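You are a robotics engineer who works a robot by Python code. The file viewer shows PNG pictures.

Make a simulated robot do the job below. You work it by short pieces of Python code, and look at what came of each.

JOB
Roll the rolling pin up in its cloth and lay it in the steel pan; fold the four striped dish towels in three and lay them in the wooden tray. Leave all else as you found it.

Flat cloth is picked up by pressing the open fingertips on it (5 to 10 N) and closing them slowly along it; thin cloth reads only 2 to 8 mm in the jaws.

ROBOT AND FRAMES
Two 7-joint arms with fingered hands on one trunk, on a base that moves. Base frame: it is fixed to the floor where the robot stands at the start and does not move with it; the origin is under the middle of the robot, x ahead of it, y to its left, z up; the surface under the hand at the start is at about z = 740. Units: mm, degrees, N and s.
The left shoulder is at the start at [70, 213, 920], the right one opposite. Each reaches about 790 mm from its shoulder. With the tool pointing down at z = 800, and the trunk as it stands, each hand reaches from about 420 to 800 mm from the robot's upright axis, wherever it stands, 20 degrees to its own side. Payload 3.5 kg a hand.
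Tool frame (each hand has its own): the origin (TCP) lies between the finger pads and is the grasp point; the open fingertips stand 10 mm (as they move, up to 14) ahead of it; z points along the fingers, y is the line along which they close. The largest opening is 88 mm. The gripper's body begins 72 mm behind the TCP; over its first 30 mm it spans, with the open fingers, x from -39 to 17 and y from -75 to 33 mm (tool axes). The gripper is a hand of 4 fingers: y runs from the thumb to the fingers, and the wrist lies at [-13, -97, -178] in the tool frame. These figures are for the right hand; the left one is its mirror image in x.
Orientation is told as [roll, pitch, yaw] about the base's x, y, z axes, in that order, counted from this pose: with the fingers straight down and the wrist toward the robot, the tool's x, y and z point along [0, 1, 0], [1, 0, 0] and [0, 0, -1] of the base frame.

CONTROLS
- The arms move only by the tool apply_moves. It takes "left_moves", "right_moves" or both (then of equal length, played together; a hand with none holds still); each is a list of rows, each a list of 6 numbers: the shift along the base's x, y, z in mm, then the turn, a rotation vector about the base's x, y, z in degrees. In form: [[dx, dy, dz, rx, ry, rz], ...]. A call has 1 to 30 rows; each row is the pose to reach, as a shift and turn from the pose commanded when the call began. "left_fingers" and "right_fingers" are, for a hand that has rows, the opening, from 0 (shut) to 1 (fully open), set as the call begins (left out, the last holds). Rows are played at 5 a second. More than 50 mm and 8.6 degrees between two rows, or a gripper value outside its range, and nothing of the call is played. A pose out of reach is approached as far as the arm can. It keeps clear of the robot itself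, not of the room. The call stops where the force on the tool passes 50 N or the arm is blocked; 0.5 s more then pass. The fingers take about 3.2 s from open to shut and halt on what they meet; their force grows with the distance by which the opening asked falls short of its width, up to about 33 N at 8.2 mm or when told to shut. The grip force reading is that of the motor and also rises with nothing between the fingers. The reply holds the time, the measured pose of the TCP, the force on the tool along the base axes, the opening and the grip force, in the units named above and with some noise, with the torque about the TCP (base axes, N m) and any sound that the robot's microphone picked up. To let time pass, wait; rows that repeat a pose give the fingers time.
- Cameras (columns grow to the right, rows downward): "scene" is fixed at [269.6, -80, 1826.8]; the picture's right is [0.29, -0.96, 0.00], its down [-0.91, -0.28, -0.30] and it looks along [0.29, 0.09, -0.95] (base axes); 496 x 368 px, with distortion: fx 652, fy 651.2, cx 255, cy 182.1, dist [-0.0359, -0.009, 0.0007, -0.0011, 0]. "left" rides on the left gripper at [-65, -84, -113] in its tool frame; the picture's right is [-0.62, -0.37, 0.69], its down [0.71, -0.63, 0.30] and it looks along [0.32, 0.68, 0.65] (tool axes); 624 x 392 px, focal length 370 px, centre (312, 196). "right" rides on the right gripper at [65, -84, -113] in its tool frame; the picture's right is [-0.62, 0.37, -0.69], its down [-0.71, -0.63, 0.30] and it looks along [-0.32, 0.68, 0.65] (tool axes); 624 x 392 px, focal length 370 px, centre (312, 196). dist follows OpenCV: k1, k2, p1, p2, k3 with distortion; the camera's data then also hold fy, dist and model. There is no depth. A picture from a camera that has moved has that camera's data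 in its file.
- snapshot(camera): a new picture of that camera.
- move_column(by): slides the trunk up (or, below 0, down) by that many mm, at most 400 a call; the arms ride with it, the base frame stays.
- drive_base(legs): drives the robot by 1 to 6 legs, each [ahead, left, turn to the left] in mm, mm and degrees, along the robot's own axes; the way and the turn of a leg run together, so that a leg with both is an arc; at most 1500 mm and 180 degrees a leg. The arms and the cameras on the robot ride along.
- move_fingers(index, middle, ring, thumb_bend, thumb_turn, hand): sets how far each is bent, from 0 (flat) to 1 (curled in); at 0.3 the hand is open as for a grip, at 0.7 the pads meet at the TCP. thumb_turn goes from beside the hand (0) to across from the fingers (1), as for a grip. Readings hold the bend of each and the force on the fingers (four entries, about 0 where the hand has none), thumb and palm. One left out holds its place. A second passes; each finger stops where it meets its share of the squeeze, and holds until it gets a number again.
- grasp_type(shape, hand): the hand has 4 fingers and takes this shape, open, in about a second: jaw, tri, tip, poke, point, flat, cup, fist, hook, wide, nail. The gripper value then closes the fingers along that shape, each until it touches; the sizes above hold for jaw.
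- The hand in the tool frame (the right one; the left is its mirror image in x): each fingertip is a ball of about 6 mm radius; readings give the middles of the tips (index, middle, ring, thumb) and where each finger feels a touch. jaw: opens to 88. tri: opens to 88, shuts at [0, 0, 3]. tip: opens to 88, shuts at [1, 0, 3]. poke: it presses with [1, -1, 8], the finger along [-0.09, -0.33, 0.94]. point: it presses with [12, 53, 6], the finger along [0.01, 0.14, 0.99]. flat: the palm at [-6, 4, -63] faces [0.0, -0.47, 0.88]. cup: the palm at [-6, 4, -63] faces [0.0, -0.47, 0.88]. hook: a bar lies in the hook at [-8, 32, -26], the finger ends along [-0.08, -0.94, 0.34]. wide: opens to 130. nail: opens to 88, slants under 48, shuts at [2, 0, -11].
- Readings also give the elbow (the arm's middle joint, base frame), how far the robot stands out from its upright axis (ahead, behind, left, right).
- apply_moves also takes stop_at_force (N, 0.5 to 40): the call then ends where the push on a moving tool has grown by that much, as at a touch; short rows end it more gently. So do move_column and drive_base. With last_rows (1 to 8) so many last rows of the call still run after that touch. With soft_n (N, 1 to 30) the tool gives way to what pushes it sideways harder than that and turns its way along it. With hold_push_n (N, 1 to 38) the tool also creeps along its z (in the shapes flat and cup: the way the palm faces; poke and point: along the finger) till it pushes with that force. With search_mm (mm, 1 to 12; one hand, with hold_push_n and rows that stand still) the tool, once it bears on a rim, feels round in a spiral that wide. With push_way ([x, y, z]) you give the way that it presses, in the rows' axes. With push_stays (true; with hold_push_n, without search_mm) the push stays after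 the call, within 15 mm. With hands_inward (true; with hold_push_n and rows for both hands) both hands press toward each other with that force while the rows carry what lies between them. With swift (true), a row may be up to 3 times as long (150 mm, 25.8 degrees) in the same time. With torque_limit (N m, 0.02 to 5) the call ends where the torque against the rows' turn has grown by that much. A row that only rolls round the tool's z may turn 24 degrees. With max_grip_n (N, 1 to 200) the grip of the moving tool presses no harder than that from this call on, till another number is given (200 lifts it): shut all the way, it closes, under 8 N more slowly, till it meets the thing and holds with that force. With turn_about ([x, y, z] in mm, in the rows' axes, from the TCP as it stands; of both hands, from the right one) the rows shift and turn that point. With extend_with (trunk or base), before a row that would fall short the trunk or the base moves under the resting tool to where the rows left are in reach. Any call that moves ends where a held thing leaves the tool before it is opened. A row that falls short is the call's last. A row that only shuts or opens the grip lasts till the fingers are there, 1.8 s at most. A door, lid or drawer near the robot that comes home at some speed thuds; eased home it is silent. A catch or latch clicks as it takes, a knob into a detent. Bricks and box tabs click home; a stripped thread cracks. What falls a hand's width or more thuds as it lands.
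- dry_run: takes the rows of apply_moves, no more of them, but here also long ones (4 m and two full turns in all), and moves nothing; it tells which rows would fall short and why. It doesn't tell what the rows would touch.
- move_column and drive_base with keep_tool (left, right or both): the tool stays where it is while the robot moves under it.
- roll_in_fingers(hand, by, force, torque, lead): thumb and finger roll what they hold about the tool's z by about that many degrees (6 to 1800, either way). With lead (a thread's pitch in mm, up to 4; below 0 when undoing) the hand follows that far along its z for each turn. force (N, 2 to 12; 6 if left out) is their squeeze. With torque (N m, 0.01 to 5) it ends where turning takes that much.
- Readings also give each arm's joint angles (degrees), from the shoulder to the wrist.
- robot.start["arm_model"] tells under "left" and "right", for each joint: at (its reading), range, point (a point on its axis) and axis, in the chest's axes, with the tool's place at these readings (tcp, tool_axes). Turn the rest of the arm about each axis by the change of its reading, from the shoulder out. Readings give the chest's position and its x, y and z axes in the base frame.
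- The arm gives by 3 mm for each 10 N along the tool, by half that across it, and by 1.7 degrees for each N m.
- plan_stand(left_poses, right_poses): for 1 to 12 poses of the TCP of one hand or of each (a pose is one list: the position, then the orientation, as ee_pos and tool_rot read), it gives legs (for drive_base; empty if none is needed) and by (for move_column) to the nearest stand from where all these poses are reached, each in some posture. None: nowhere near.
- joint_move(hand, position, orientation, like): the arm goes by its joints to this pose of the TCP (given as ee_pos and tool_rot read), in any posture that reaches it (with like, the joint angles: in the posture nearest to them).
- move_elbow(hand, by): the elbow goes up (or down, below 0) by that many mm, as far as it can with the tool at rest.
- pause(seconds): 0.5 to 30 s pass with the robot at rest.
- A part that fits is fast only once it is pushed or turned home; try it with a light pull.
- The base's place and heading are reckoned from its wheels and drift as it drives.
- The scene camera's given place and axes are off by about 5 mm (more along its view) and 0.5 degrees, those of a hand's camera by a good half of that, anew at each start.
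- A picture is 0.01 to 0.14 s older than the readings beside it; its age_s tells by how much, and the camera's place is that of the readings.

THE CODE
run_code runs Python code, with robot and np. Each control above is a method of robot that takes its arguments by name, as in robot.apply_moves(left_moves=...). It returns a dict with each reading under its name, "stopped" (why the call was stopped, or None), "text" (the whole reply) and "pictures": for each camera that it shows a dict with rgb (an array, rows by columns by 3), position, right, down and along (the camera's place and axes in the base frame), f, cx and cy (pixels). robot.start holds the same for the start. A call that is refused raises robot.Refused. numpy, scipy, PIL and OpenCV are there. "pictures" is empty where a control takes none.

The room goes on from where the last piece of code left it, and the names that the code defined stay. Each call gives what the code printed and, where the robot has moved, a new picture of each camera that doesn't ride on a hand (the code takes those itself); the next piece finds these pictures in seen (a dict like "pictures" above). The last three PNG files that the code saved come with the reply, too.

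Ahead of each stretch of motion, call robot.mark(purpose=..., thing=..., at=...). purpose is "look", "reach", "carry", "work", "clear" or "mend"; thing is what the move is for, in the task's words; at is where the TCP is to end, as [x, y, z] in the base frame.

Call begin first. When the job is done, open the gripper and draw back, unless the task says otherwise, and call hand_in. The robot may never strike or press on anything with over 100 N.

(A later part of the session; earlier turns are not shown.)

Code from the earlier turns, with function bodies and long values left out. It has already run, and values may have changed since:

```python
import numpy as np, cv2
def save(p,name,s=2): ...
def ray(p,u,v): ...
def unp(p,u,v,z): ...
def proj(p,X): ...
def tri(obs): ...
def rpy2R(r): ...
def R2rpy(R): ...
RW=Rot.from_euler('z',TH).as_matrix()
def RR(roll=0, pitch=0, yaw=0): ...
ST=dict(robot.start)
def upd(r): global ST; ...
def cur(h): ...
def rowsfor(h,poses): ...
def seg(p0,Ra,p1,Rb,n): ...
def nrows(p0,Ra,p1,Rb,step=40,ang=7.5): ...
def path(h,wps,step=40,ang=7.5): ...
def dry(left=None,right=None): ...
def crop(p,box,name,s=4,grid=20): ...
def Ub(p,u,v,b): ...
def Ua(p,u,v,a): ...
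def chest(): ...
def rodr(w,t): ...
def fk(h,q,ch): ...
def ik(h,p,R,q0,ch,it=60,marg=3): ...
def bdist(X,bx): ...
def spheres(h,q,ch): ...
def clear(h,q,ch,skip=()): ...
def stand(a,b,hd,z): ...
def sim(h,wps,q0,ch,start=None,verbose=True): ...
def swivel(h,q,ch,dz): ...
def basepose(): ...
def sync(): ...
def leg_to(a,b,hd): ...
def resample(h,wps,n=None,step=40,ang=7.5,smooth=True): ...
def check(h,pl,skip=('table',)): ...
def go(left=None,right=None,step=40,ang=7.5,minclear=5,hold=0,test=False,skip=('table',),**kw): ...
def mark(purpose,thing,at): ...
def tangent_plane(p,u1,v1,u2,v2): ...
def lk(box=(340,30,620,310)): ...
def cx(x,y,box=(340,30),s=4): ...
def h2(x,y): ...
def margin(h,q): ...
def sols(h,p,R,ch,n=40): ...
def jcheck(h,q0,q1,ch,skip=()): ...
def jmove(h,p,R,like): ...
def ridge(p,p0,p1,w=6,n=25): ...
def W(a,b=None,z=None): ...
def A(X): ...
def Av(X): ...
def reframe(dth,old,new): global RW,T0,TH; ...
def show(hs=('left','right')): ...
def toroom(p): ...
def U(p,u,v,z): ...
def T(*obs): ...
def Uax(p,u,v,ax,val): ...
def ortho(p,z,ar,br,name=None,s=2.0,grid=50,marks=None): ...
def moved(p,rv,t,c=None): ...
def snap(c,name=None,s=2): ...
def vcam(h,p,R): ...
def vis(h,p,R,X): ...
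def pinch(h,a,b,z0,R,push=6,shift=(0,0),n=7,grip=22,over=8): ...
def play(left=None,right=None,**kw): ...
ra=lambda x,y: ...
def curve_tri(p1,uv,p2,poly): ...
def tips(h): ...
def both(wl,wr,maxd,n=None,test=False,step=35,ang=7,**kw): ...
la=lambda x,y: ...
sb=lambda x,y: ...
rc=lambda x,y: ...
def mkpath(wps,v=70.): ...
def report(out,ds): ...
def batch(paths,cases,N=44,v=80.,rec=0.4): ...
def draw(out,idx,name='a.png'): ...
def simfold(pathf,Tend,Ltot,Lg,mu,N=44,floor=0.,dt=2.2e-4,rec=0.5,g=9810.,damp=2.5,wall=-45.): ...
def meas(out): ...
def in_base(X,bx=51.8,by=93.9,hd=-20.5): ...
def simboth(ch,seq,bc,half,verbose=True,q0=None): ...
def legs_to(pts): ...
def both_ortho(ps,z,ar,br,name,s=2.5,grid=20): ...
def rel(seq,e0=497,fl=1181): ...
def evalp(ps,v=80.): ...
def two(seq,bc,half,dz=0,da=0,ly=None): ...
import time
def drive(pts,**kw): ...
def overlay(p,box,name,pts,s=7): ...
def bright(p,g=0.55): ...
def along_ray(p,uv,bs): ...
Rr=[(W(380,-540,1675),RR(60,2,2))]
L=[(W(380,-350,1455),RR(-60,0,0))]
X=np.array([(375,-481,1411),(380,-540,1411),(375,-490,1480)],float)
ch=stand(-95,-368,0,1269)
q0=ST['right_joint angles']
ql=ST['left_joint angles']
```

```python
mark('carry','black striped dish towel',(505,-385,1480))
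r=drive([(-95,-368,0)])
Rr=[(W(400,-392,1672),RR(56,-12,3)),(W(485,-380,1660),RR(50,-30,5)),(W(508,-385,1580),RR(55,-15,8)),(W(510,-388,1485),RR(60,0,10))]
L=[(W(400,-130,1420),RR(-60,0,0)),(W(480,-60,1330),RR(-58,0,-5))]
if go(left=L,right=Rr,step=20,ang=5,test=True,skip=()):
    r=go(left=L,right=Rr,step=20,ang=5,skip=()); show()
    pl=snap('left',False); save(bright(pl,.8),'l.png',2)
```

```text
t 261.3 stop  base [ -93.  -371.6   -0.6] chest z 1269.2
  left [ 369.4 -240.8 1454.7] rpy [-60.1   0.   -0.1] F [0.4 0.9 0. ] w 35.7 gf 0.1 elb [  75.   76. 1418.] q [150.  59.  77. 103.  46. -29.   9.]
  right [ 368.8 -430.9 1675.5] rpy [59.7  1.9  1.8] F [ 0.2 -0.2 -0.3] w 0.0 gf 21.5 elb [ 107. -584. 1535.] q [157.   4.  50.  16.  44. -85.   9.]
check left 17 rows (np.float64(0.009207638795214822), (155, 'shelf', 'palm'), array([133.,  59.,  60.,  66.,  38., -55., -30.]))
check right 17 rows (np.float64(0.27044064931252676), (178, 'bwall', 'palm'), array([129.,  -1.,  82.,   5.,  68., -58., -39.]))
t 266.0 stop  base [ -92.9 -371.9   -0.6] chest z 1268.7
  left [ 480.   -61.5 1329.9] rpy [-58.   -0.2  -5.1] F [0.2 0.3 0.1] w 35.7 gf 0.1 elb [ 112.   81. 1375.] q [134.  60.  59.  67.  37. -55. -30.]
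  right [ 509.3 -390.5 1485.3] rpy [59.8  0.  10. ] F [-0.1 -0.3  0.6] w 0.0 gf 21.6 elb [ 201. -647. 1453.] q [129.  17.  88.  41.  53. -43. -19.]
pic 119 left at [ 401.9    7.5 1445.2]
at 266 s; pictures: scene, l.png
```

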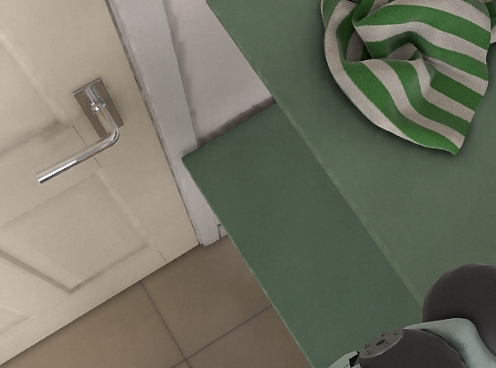

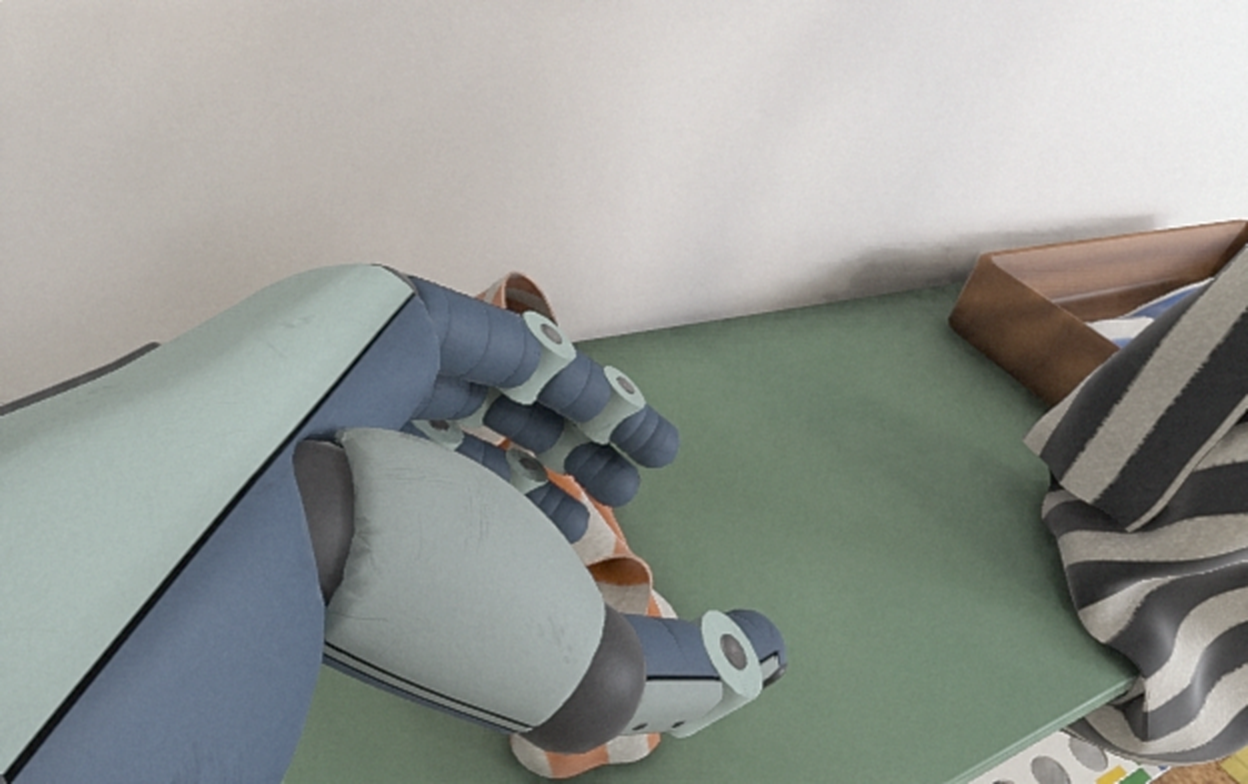

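```python
Rr=[(W(520,-280,1490),RR(60,0,0))]
mark('work','black striped dish towel',(520,-280,1490))
if go(right=Rr,step=14,ang=5,test=True,skip=()):
    r=go(right=Rr,step=14,ang=5,skip=()); show()
    pl=snap('left',False); save(bright(pl,.8),'l.png',2)
```

```text
check right 8 rows (np.float64(0.2572621966456511), (179, 'bwall', 'palm'), array([130.,   2.,  90.,  36.,  51., -27.,  -6.]))
t 269.6 stop  base [ -92.9 -371.9   -0.6] chest z 1269.0
  left [ 480.4  -61.3 1329.7] rpy [-58.   -0.1  -5.1] F [0.  0.3 0.1] w 35.7 gf 0.1 elb [ 112.   80. 1375.] q [134.  60.  59.  67.  37. -55. -30.]
  right [ 520.8 -279.3 1489.6] rpy [60.1 -0.3 -0.1] F [-0.  -0.1  0.8] w 0.0 gf 22.0 elb [ 203. -575. 1460.] q [130.   3.  90.  39.  50. -26.  -5.]
pic 120 left at [ 402.3    7.4 1445.1]
at 270 s; pictures: scene, l.png
```

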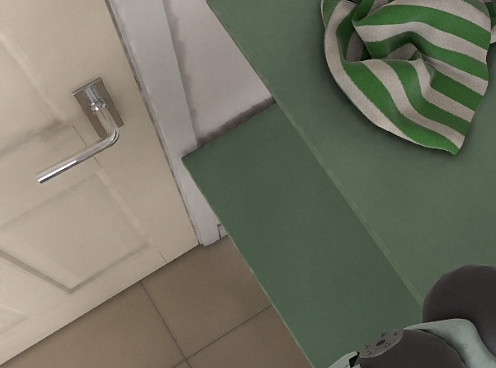

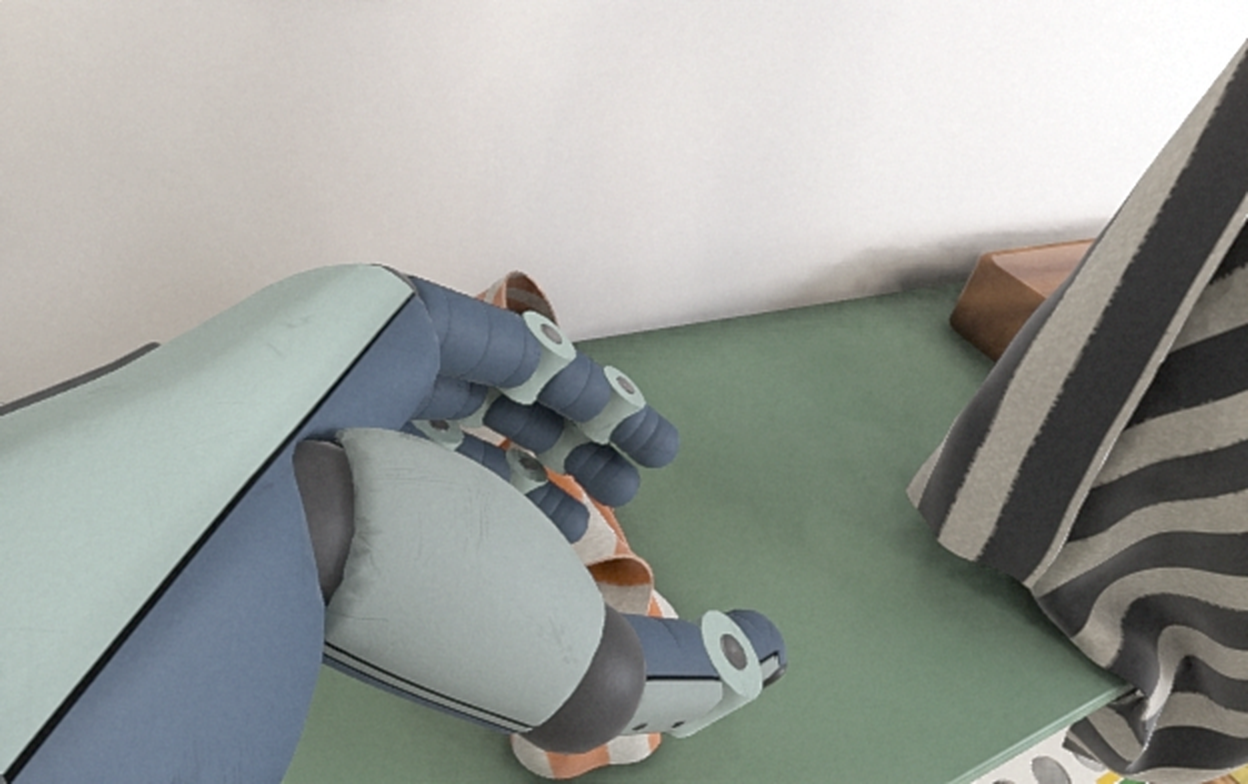

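```python
H=A(cur('right')[0]); print(H)
crop(bright(pl),(430,150,624,392),'c1.png',5)
along_ray(pl,(515,293.5),(-270,-285,-300,-315))
along_ray(pl,(487,280),(-270,-285,-300,-315))
along_ray(pl,(470,271),(-270,-285,-300,-315))
along_ray(pl,(453,246),(-285,-300,-315,-330))
for uv in ((520,300),(538,318),(555,332),(570,345)): print(uv,np.round(U(pl,*uv,1176)),np.round(U(pl,*uv,1195)),round(np.linalg.norm(U(pl,*uv,1176)-H)))
```

```text
[ 520.8 -279.3 1489.6]
(515, 293.5) [ 478. -270. 1213.] 280
(515, 293.5) [ 482. -285. 1200.] 292
(515, 293.5) [ 486. -300. 1188.] 305
(515, 293.5) [ 490. -315. 1175.] 318
(487, 280) [ 503. -270. 1201.] 289
(487, 280) [ 508. -285. 1188.] 302
(487, 280) [ 514. -300. 1175.] 315
(487, 280) [ 519. -315. 1162.] 330
(470, 271) [ 520. -270. 1194.] 296
(470, 271) [ 527. -285. 1181.] 309
(470, 271) [ 533. -300. 1167.] 324
(470, 271) [ 539. -315. 1153.] 339
(453, 246) [ 555. -285. 1188.] 304
(453, 246) [ 563. -300. 1175.] 318
(453, 246) [ 571. -315. 1161.] 334
(453, 246) [ 579. -330. 1148.] 350
(520, 300) [ 483. -312. 1176.] [ 477. -290. 1195.] 318
(538, 318) [ 462. -312. 1176.] [ 458. -289. 1195.] 321
(555, 332) [ 445. -315. 1176.] [ 442. -292. 1195.] 324
(570, 345) [ 431. -316. 1176.] [ 429. -293. 1195.] 328
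at 270 s; pictures: c1.png
```

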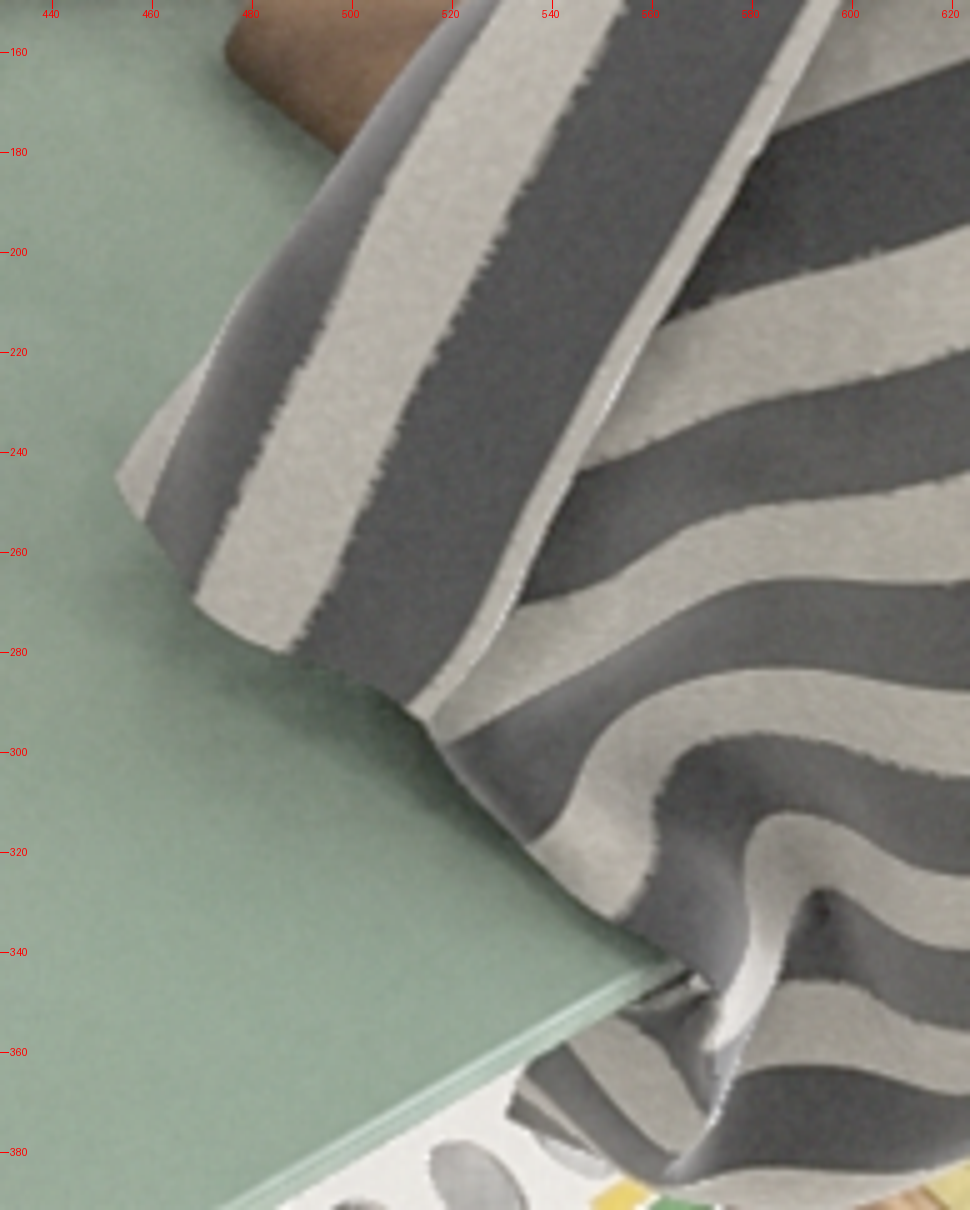

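```python
def on_sphere(p,uv,H,r):
    d=ray(p,*uv); d=d/np.linalg.norm(d); o=p['position']-H; b=d@o; D=b*b-(o@o-r*r)
    if D<0: return p['position']-d*b
    return p['position']+d*(-b+np.sqrt(D))
for L0 in (268,272,276):
    print(L0,[np.round(on_sphere(pl,uv,H,np.hypot(L0,m-10))).tolist() for uv,m in (((515,293.5),0),((487,280),28),((470,271),46),((459,254),68),((453,246),80))])
ch=chest(); ql=ST['left_joint angles']
for roll,psi in ((-55,45),(-55,60),(-55,75),(-45,75),(-65,60)):
    R_=RR(roll,0,psi); z_=(RW.T@R_)[:,2]; G=np.array([487,-252,1235.])
    print(roll,psi)
    sim('left',[('mid',W(430,-160,1300),RR(roll,0,psi/2)),('pre',W(*(G-55*z_)),R_),('grasp',W(*G),R_)],ql,ch)
```

```text
268 [[474.0, -253.0, 1227.0], [493.0, -243.0, 1225.0], [507.0, -238.0, 1223.0], [528.0, -250.0, 1217.0], [540.0, -255.0, 1214.0]]
272 [[475.0, -259.0, 1222.0], [495.0, -249.0, 1220.0], [509.0, -244.0, 1218.0], [531.0, -255.0, 1213.0], [542.0, -260.0, 1210.0]]
276 [[477.0, -265.0, 1217.0], [497.0, -254.0, 1215.0], [511.0, -249.0, 1213.0], [533.0, -260.0, 1209.0], [544.0, -264.0, 1206.0]]
-55 45
   mid err 0/0 q [142.  72.  67. 119.  48.   1.   7.] elbow [  65.  112. 1354.] (138, 'shelf', 'palm')
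   pre err 0/0 q [139.  45.  64. 126.  64.  27.  52.] elbow [ 140.   31. 1432.] (104, 'shelf', 'palm')
   grasp err 0/0 q [132.  37.  63. 119.  59.  33.  52.] elbow [ 178.   -3. 1427.] (65, 'shelf', 'palm')
-55 60
   mid err 0/0 q [144.  69.  67. 123.  53.   9.  17.] elbow [  69.  107. 1366.] (140, 'shelf', 'palm')
   pre err 0/0 q [142.  27.  63. 125.  81.  23.  84.] elbow [ 162.  -50. 1477.] (110, 'shelf', 'palm')
   grasp err 0/0 q [135.  21.  61. 115.  77.  29.  81.] elbow [ 195.  -78. 1458.] (67, 'shelf', 'palm')
-55 75
   mid err 0/0 q [145.  65.  67. 126.  60.  15.  28.] elbow [  77.   97. 1383.] (142, 'shelf', 'palm')
   pre err 0/0 q [149.   6.  54. 119.  81.   8. 104.] elbow [ 147. -152. 1515.] (112, 'shelf', 'palm')
   grasp err 0/0 q [142.   2.  49. 108.  77.  13. 100.] elbow [ 180. -171. 1488.] (67, 'shelf', 'palm')
-45 75
   mid err 0/0 q [149.  57.  65. 121.  66.   8.  27.] elbow [  88.   74. 1417.] (151, 'shelf', 'palm')
   pre err 0/0 q [149.   7.  55. 109.  81.  -1.  87.] elbow [ 147. -148. 1514.] (125, 'shelf', 'palm')
   grasp err 0/0 q [142.   3.  51. 102.  77.   3.  87.] elbow [ 180. -168. 1489.] (77, 'shelf', 'palm')
-65 60
   mid err 0/0 q [138.  76.  68. 127.  44.  14.  15.] elbow [  55.  121. 1332.] (129, 'shelf', 'palm')
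   pre err 0/0 q [142.  25.  57. 132.  81.  36.  99.] elbow [ 166.  -58. 1477.] (95, 'shelf', 'palm')
   grasp err 0/0 q [134.  20.  56. 120.  76.  40.  93.] elbow [ 198.  -83. 1456.] (55, 'shelf', 'palm')
at 270 s; pictures: none, as the robot has not moved
```

```python
Rg=RR(-55,0,72); Rr_=RW.T@Rg; G=np.array([487,-252,1235.]); P=G-62*Rr_[:,2]
mark('reach','black striped dish towel',P)
L=[(W(430,-160,1300),RR(-55,0,38)),(W(*P),Rg)]
if go(left=L,step=30,test=True,skip=()):
    plA=pl
    r=go(left=L,step=30,skip=(),left_fingers=0.42); show()
    pl=snap('left',False); save(bright(pl,.8),'l.png',2)
```

```text
check left 11 rows (np.float64(0.23962151757301245), (118, 'shelf', 'palm'), array([150.,  10.,  55., 122.,  81.,  11., 101.]))
t 274.0 stop  base [ -92.9 -371.9   -0.6] chest z 1268.7
  left [ 439.  -239.3 1270.5] rpy [-54.9  -0.1  72. ] F [-0.2  0.2 -0.1] w 35.7 gf 0.1 elb [ 139. -134. 1517.] q [150.  10.  55. 122.  81.  10. 101.]
  right [ 520.2 -281.8 1489.7] rpy [60.2 -0.3 -0.1] F [0.1 0.1 0.2] w 0.0 gf 21.9 elb [ 203. -575. 1460.] q [130.   3.  90.  39.  50. -26.  -5.]
pic 121 left at [ 361.  -301.9 1388.9]
at 274 s; pictures: scene, l.png
```

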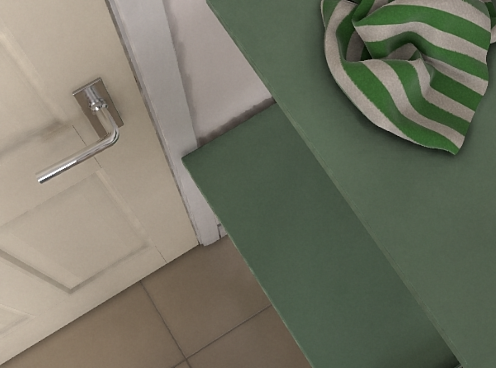

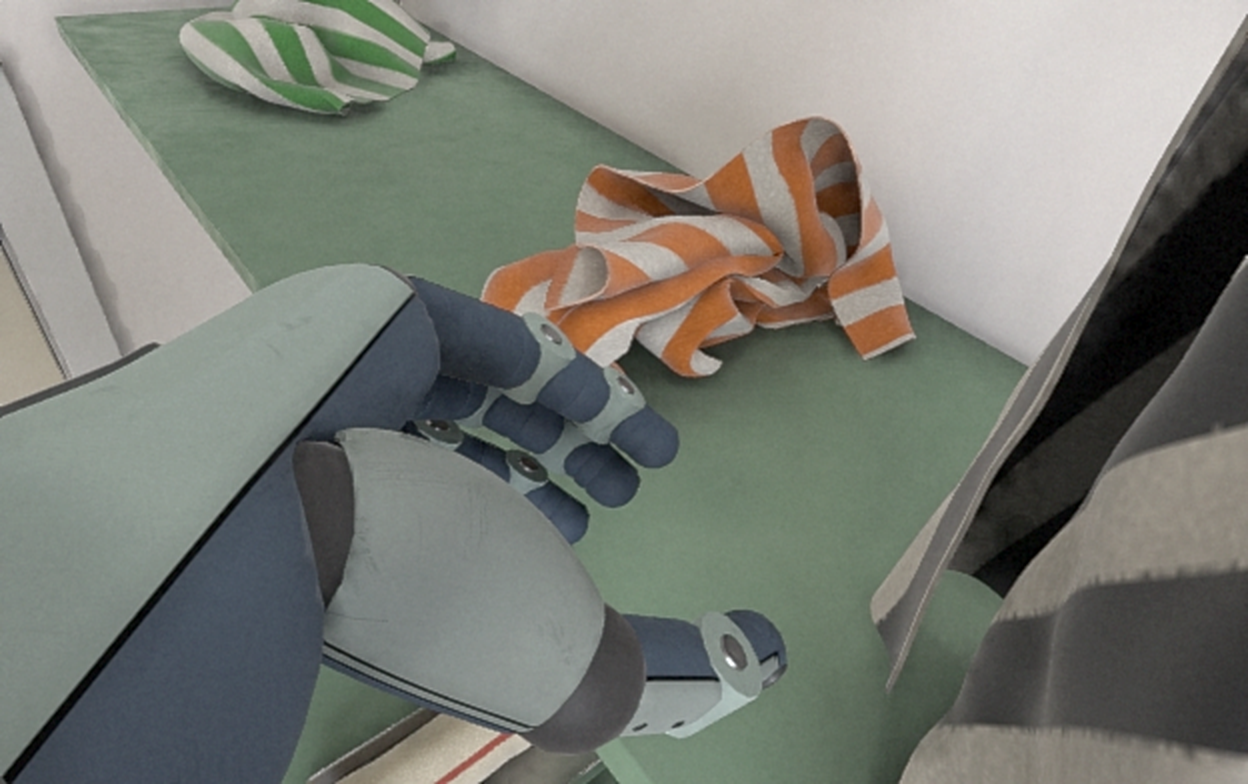

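```python
crop(bright(pl),(410,200,530,370),'c1.png',7)
print(T((plA,515,293.5),(pl,444.5,346)))
print(T((plA,487,280),(pl,437.5,312)))
hemA=[(515,293.5),(527,277),(540,250),(555,221),(575,186),(595,152)]
for uv in ((452,328),(462,305),(475,280),(495,245)): print(uv,curve_tri(pl,uv,plA,hemA))
for uv in ((468,365),(480,345),(492,318),(510,290)):
    print(uv,np.round(U(pl,*uv,1200)),np.round(U(pl,*uv,1230)),np.round(U(pl,*uv,1260)))
```

```text
(array([ 486.7, -282. , 1208.4]), [array([-1.6, -8.4]), array([-11.7,   7.3])])
(array([ 505.3, -267.7, 1207.1]), [array([-0.8, -5.3]), array([-6.8,  4.5])])
(452, 328) (array([ 485. , -283.2, 1236.9]), np.float64(0.1))
(462, 305) (array([ 486.7, -281.2, 1252. ]), np.float64(0.3))
(475, 280) (array([ 488.9, -279.9, 1267.1]), np.float64(0.3))
(495, 245) (array([ 491.3, -278.8, 1286.9]), np.float64(0.2))
(468, 365) [ 503. -297. 1200.] [ 481. -298. 1230.] [ 458. -299. 1260.]
(480, 345) [ 519. -295. 1200.] [ 494. -296. 1230.] [ 469. -297. 1260.]
(492, 318) [ 542. -290. 1200.] [ 513. -292. 1230.] [ 484. -294. 1260.]
(510, 290) [ 572. -286. 1200.] [ 539. -289. 1230.] [ 505. -291. 1260.]
at 274 s; pictures: c1.png
```

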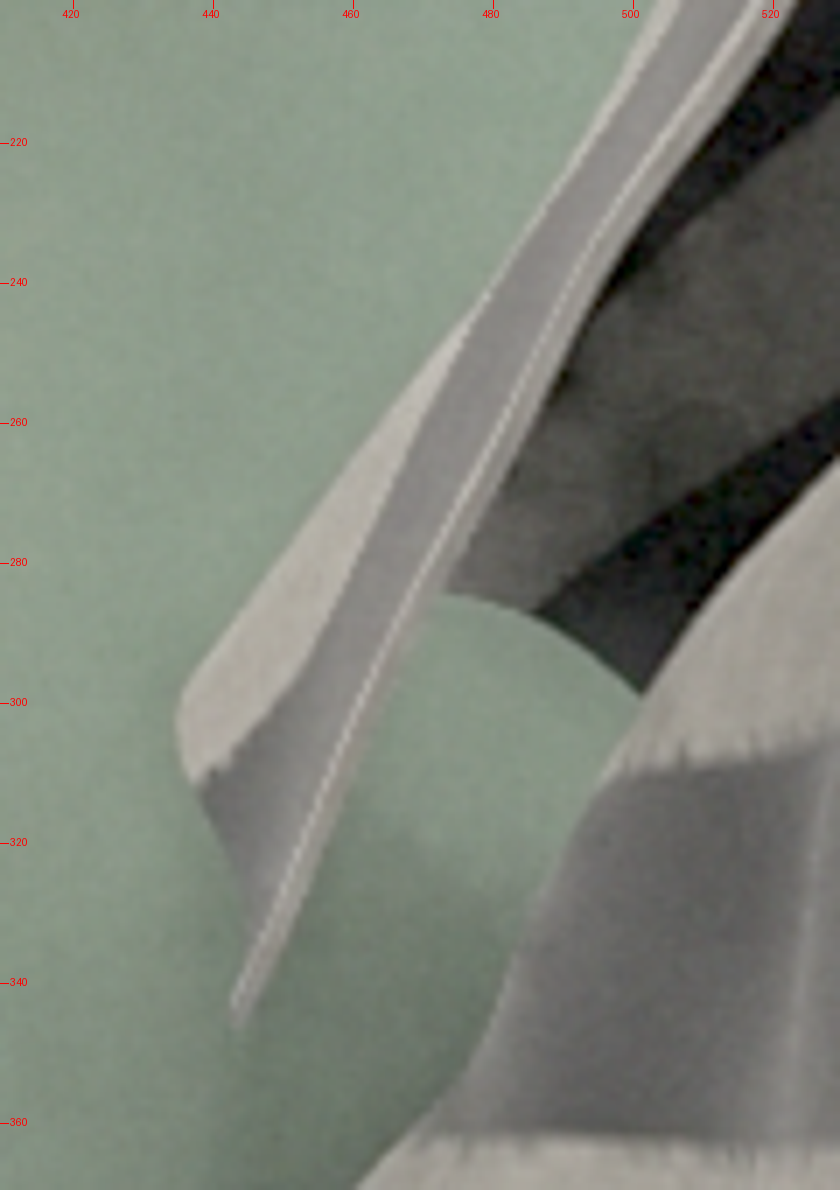

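```python
pl1=pl; pl=snap('left',False); print(np.abs(pl['rgb'].astype(int)-pl1['rgb'].astype(int))[200:370,410:530].mean())
crop(bright(pl),(410,200,530,370),'c1.png',7)
H=A(cur('right')[0])
for L0 in (266,270,274):
    print(L0,[np.round(on_sphere(pl,uv,H,np.hypot(L0,m-10))).tolist() for uv,m in (((444,346),0),((437.5,312),28),((470,284.5),70),((486,287),86),((501,299),108))])
```

```text
pic 122 left at [ 361.  -301.8 1389. ]
14.208006535947712
266 [[482.0, -285.0, 1226.0], [497.0, -271.0, 1224.0], [535.0, -271.0, 1218.0], [545.0, -277.0, 1214.0], [552.0, -287.0, 1208.0]]
270 [[485.0, -285.0, 1222.0], [501.0, -271.0, 1220.0], [539.0, -270.0, 1214.0], [549.0, -277.0, 1211.0], [555.0, -287.0, 1205.0]]
274 [[489.0, -284.0, 1217.0], [504.0, -270.0, 1216.0], [543.0, -270.0, 1210.0], [553.0, -276.0, 1207.0], [559.0, -286.0, 1201.0]]
at 277 s; pictures: c1.png
```

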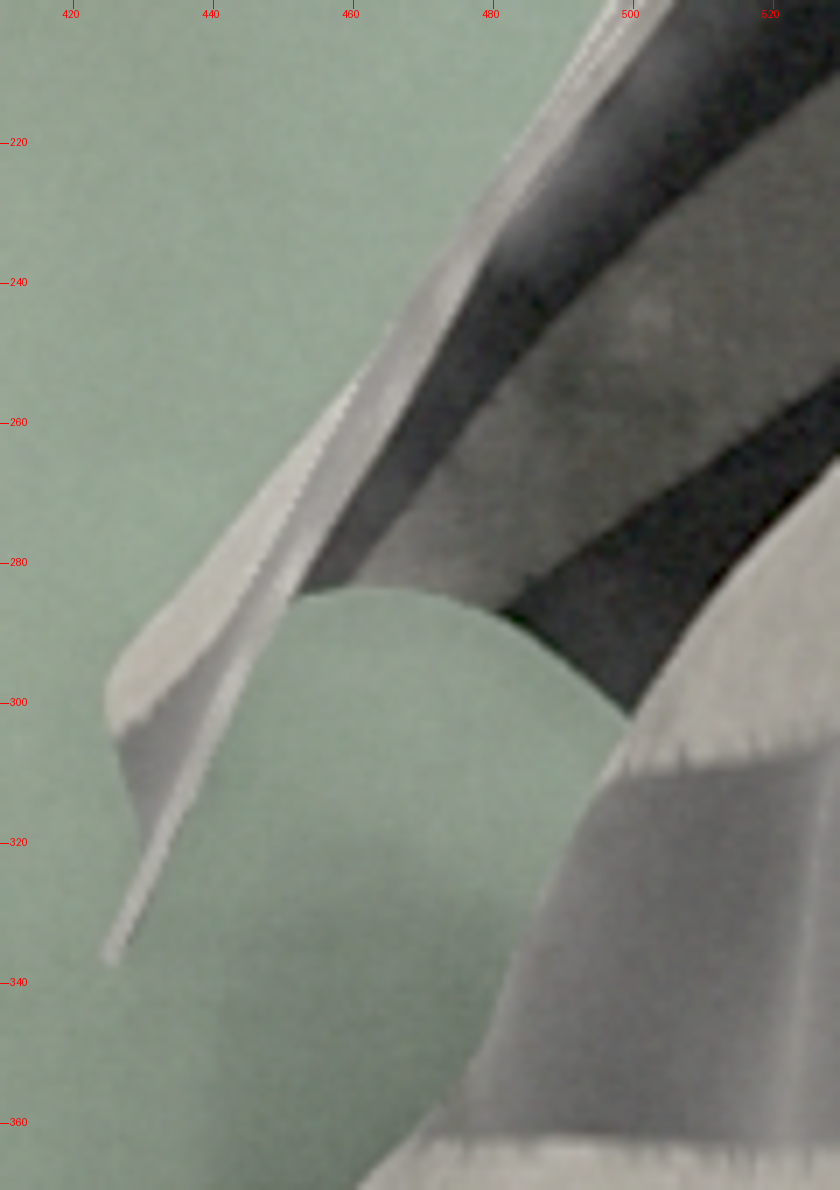

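```python
upd(robot.pause(seconds=3))
pl1=snap('left',False); time.sleep(0.3); pl=snap('left',False); print(np.abs(pl['rgb'].astype(int)-pl1['rgb'].astype(int))[200:370,410:530].mean())
crop(bright(pl1),(410,230,530,370),'c0.png',5);crop(bright(pl),(410,230,530,370),'c1.png',5)
```

```text
pic 123 left at [ 361.  -301.8 1389. ]
pic 124 left at [ 361.  -301.8 1389. ]
5.5820751633986925
at 280 s; pictures: scene, c0.png, c1.png
```

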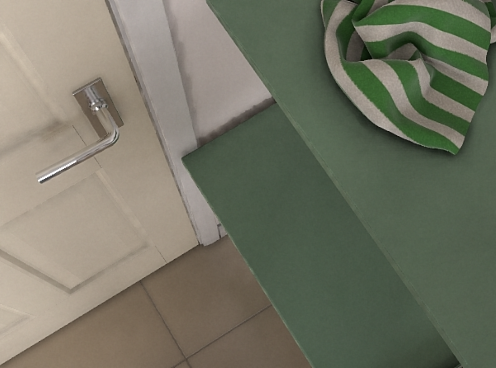

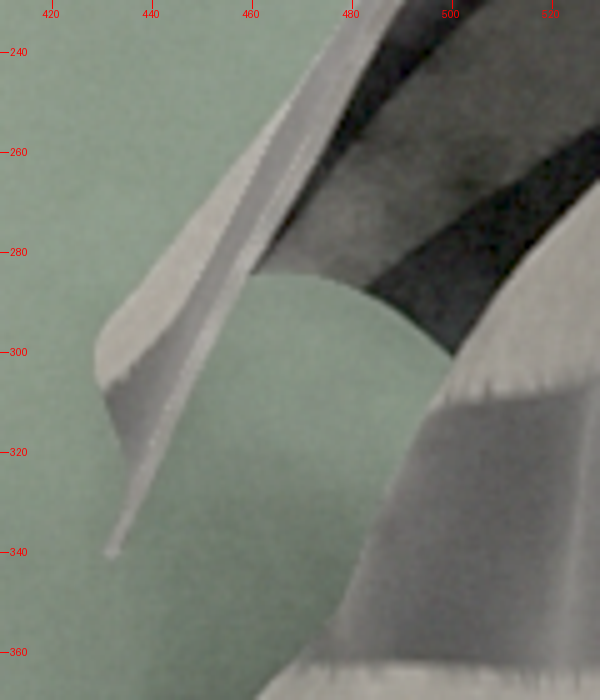

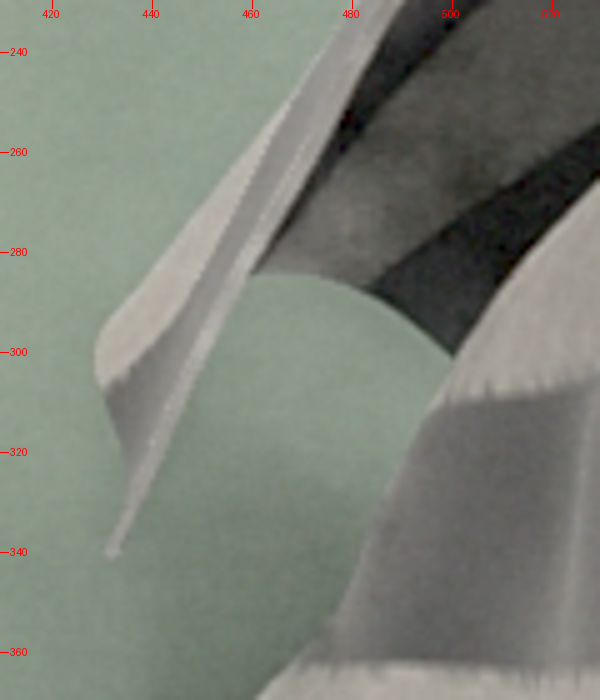

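```python
plA=pl
print(on_sphere(pl,(431.5,341.5),H,270),on_sphere(pl,(430.5,307.5),H,270.6))
Rg=RR(-55,0,76); Rr_=RW.T@Rg; Q=np.array([495,-273,1233.]); P=Q-30*Rr_[:,2]
mark('reach','black striped dish towel',Q)
r=go(left=[(W(*P),Rg)],step=14,skip=(),left_fingers=0.3); show(['left'])
pl=snap('left',False); overlay(bright(pl),(300,180,480,360),'c1.png',[(t,'yellow') for t in tips('left')]+[((483,-279,1221),'cyan')],5)
```

```text
[ 481.6 -279.3 1222.5] [ 499.4 -266.6 1220.3]
t 281.7 stop  base [ -92.9 -371.9   -0.6] chest z 1269.3
  left [ 470.7 -265.  1251. ] rpy [-54.8  -0.1  75.7] F [-0.3  0.3 -0.2] w 25.2 gf 0.1 elb [ 150. -195. 1510.] q [148.  -2.  48. 111.  74.   6. 104.]
pic 125 left at [ 397.1 -333.4 1369.4]
at 282 s; pictures: scene, c1.png
```

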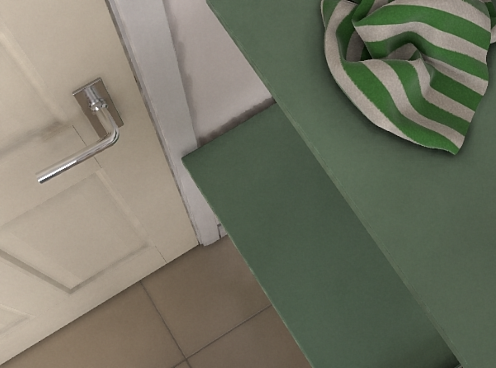

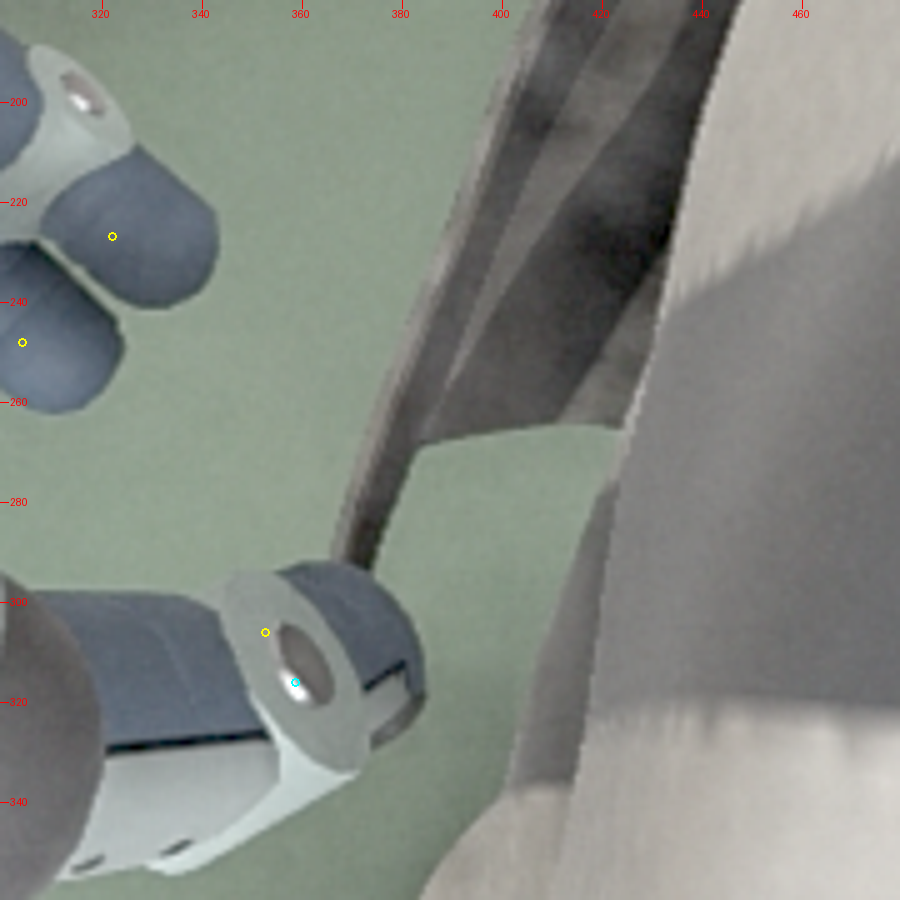

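```python
hemA=[(431.5,341.5),(438,326),(447,305),(458,283),(470,263),(487,232)]
for uv in ((367,288),(373,270),(382,248),(393,220)): print(uv,curve_tri(pl,uv,plA,hemA))
print('w/b inner',T((plA,483,287.5),(pl,410,264.5)), T((plA,460,284),(pl,383,268)))
print('panel',T((plA,494,311),(pl,433,241)),T((plA,471,362),(pl,402,338)),T((plA,471,362),(pl,418,322)))
print(tips('left'))
```

```text
(367, 288) (array([ 485.7, -276.8, 1237.7]), np.float64(0.1))
(373, 270) (array([ 488. , -275.3, 1247.1]), np.float64(0.2))
(382, 248) (array([ 490.9, -274.1, 1258.3]), np.float64(0.2))
(393, 220) (array([ 492.6, -273.8, 1273.3]), np.float64(0.3))
w/b inner (array([ 502.6, -282.5, 1251.4]), [array([-0.9,  3.1]), array([ 1.2, -3.4])]) (array([ 493.8, -275.6, 1250.3]), [array([-1.2,  7.1]), array([ 1.9, -7.8])])
panel (array([ 479.2, -294.4, 1280.3]), [array([ 15.5, -14.2]), array([-18. ,  15.9])]) (array([ 494.3, -297.1, 1216.4]), [array([ 0.4, -1.7]), array([-0.6,  1.8])]) (array([ 502.3, -296.4, 1214.3]), [array([ 5.8, -9.9]), array([-7.2, 10.3])])
[[ 480.2 -248.1 1253.3]
 [ 472.9 -246.3 1241.6]
 [ 463.6 -242.3 1232.9]
 [ 467.8 -284.7 1248.9]]
at 282 s; pictures: none, as the robot has not moved
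```

```python
Q=np.array([495,-271,1234.5])
r=go(left=[(W(*Q),Rg)],step=8,skip=()); show(['left'])
pl=snap('left',False); overlay(bright(pl),(260,170,440,350),'c1.png',[(t,'yellow') for t in tips('left')]+[((482,-279,1222),'cyan')],5)
```

```text
t 283.2 stop  base [ -92.9 -371.9   -0.6] chest z 1269.5
  left [ 495.6 -270.8 1233.5] rpy [-54.7  -0.1  75.7] F [-0.2  0.4 -0.2] w 25.2 gf 0.0 elb [ 160. -215. 1498.] q [146.  -6.  42. 106.  69.   7. 103.]
pic 126 left at [ 421.5 -339.2 1352.3]
at 283 s; pictures: scene, c1.png
```

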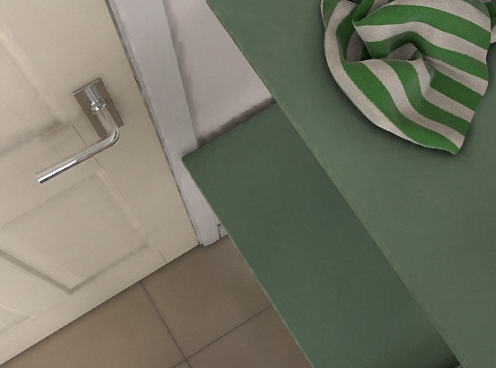

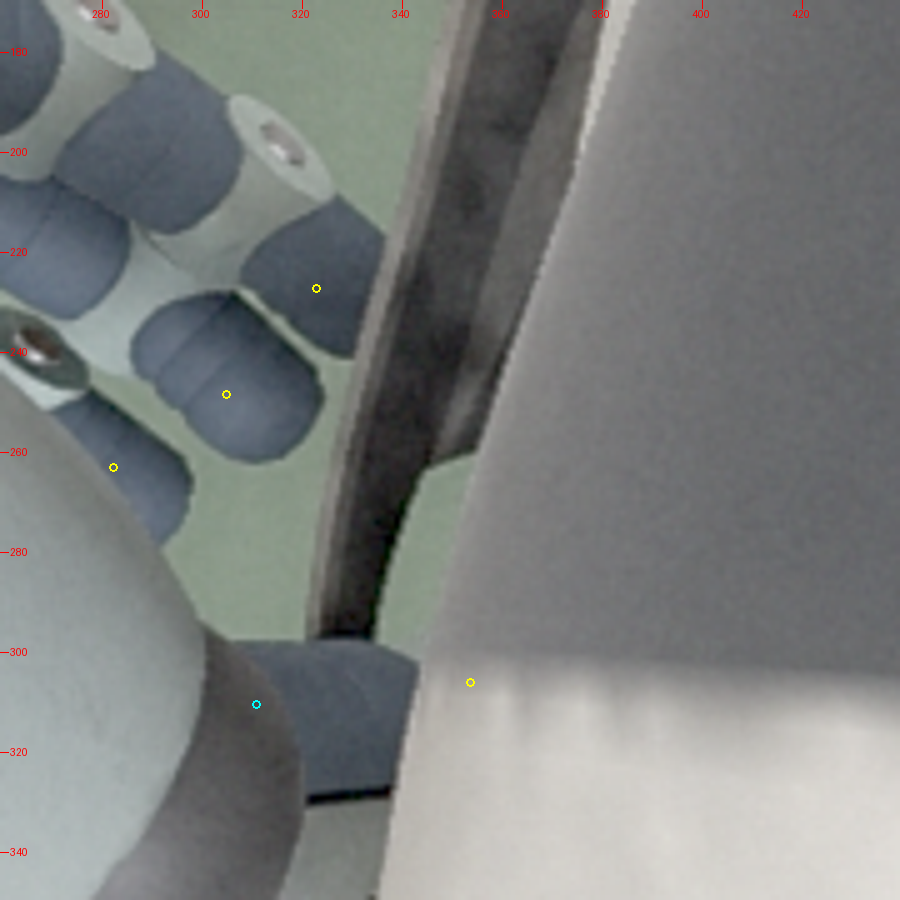

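```python
tp,tR=pl['tool']
for uv in ((323,294),(326,270),(333,242),(343,203)):
    X,e=curve_tri(pl,uv,plA,hemA); print(uv,np.round(X),e,'tool',np.round(tR.T@(X-tp),1))
lowA=[(431.5,341.5),(434,322),(430.5,307.5),(429,299)]
for uv in ((334,294),(337,278),(345,263)):
    X,e=curve_tri(pl,uv,plA,lowA); print(uv,np.round(X),e,'tool',np.round(tR.T@(X-tp),1))
```

```text
(323, 294) [ 490. -277. 1225.] 0.0 tool [ 9.7 -7.2  1.5]
(326, 270) [ 490. -275. 1239.] 0.0 tool [-1.7 -5.9 -6.7]
(333, 242) [ 492. -274. 1252.] 0.1 tool [-13.8  -4.  -13.2]
(343, 203) [ 493. -274. 1271.] 0.2 tool [-29.5  -3.1 -22.7]
(334, 294) [ 503. -271. 1208.] 0.1 tool [16.7  1.3 20.5]
(337, 278) [ 511. -264. 1206.] 0.1 tool [14.8 10.7 26.8]
(345, 263) [ 523. -257. 1202.] 6.3 tool [12.  20.6 36.9]
at 283 s; pictures: none, as the robot has not moved
```

```python
Q=np.array([499.5,-271.5,1234.])
r=play(left=[(W(*Q),Rg)]*6,left_fingers=0.0,max_grip_n=22); show(['left']); print(ST['left_fingertips'])
pl=snap('left',False); save(bright(pl,.8),'l.png',2)
```

```text
t 284.9 stop  base [ -92.9 -371.9   -0.6] chest z 1269.5
  left [ 499.6 -270.9 1233.5] rpy [-54.8  -0.1  75.7] F [-0.3  0.2  0. ] w 0.0 gf 22.3 elb [ 163. -215. 1496.] q [145.  -6.  42. 104.  69.   7. 102.]
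[[-4.3, 5.7, 4.3], [8.9, 4.1, 4.7], [23.0, -1.5, 0.7], [0.4, -4.8, 3.8]]
pic 127 left at [ 426.  -339.3 1352.2]
at 285 s; pictures: scene, l.png
```

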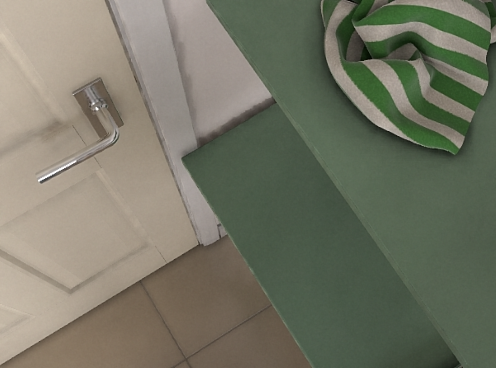

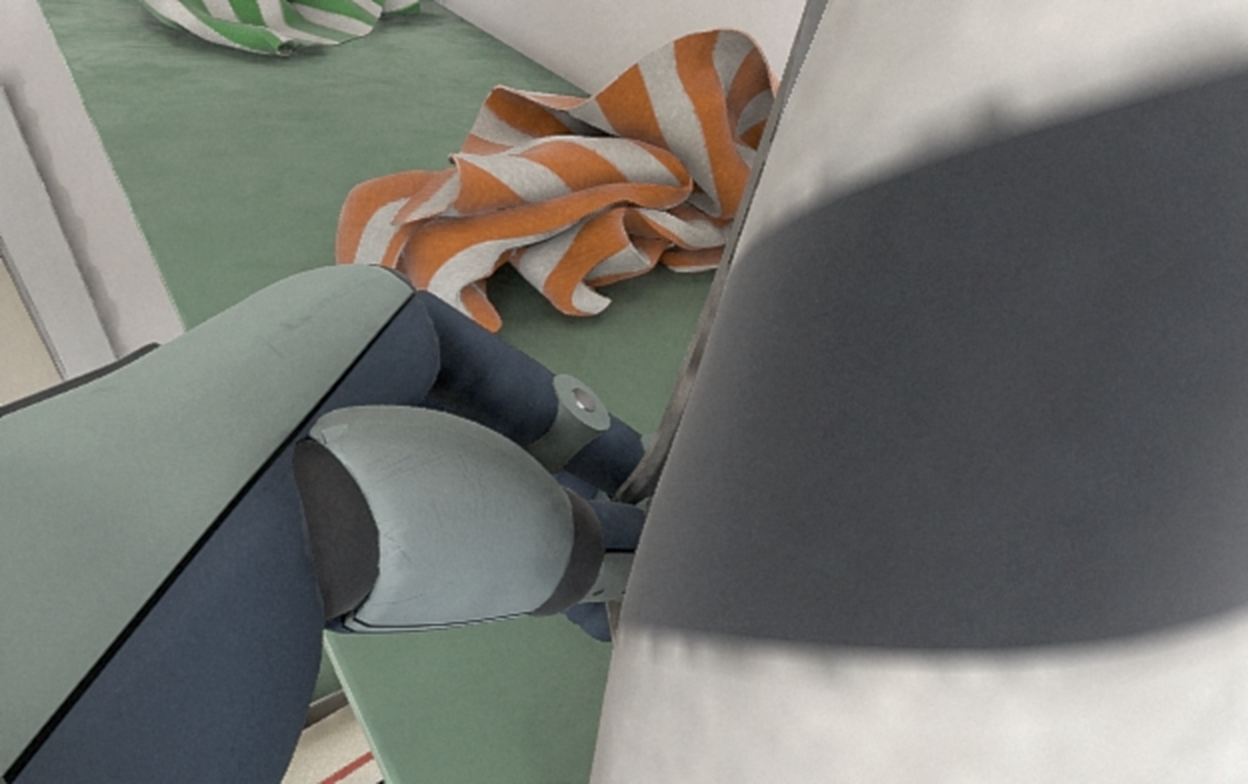

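```python
wl=[(W(470,-200,1290),RR(-45,-5,45)),(W(432,-170,1400),RR(-20,-10,10)),(W(392,-205,1490),RR(0,-10,-25))]
wr=[(W(495,-320,1495),RR(55,-4,4)),(W(445,-400,1495),RR(42,-8,12)),(W(392,-457,1490),RR(28,-10,20))]
if both(wl,wr,259,test=True,step=22):
    mark('work','black striped dish towel',(392,-331,1490))
    r=both(wl,wr,259,step=22); show()
    pl=snap('left',False); pr=snap('right',False); save(bright(pl,.8),'l.png',2); save(bright(pr,.8),'r.png',2)
```

```text
16 rows, dist 231 252 (np.float64(0.2673691117089474), (78, 'shelf', 'palm'), array([167.,  26.,  53.,  71.,  64., -47., -58.])) (np.float64(0.29879675506002695), (187, 'bwall', 'palm'), array([149.,  31.,  83.,  71.,  67., -39., -37.])) every row is in reach
t 289.0 stop  base [ -92.9 -371.9   -0.6] chest z 1269.7
  left [ 391.  -207.7 1491.5] rpy [  0.2  -9.9 -25.4] F [ 0.1 -3.4 -0.6] w 0.0 gf 22.2 elb [  62.  -55. 1534.] q [166.  26.  55.  70.  66. -46. -60.]
  right [ 390.4 -459.  1489.7] rpy [ 28.2 -10.   20.2] F [-0.2  3.1 -0.1] w 0.0 gf 21.3 elb [ 121. -716. 1495.] q [148.  31.  85.  70.  69. -38. -38.]
pic 128 left at [ 271.7 -221.5 1588. ]
pic 129 right at [ 290.  -490.4 1604.2]
at 290 s; pictures: scene, l.png, r.png
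```

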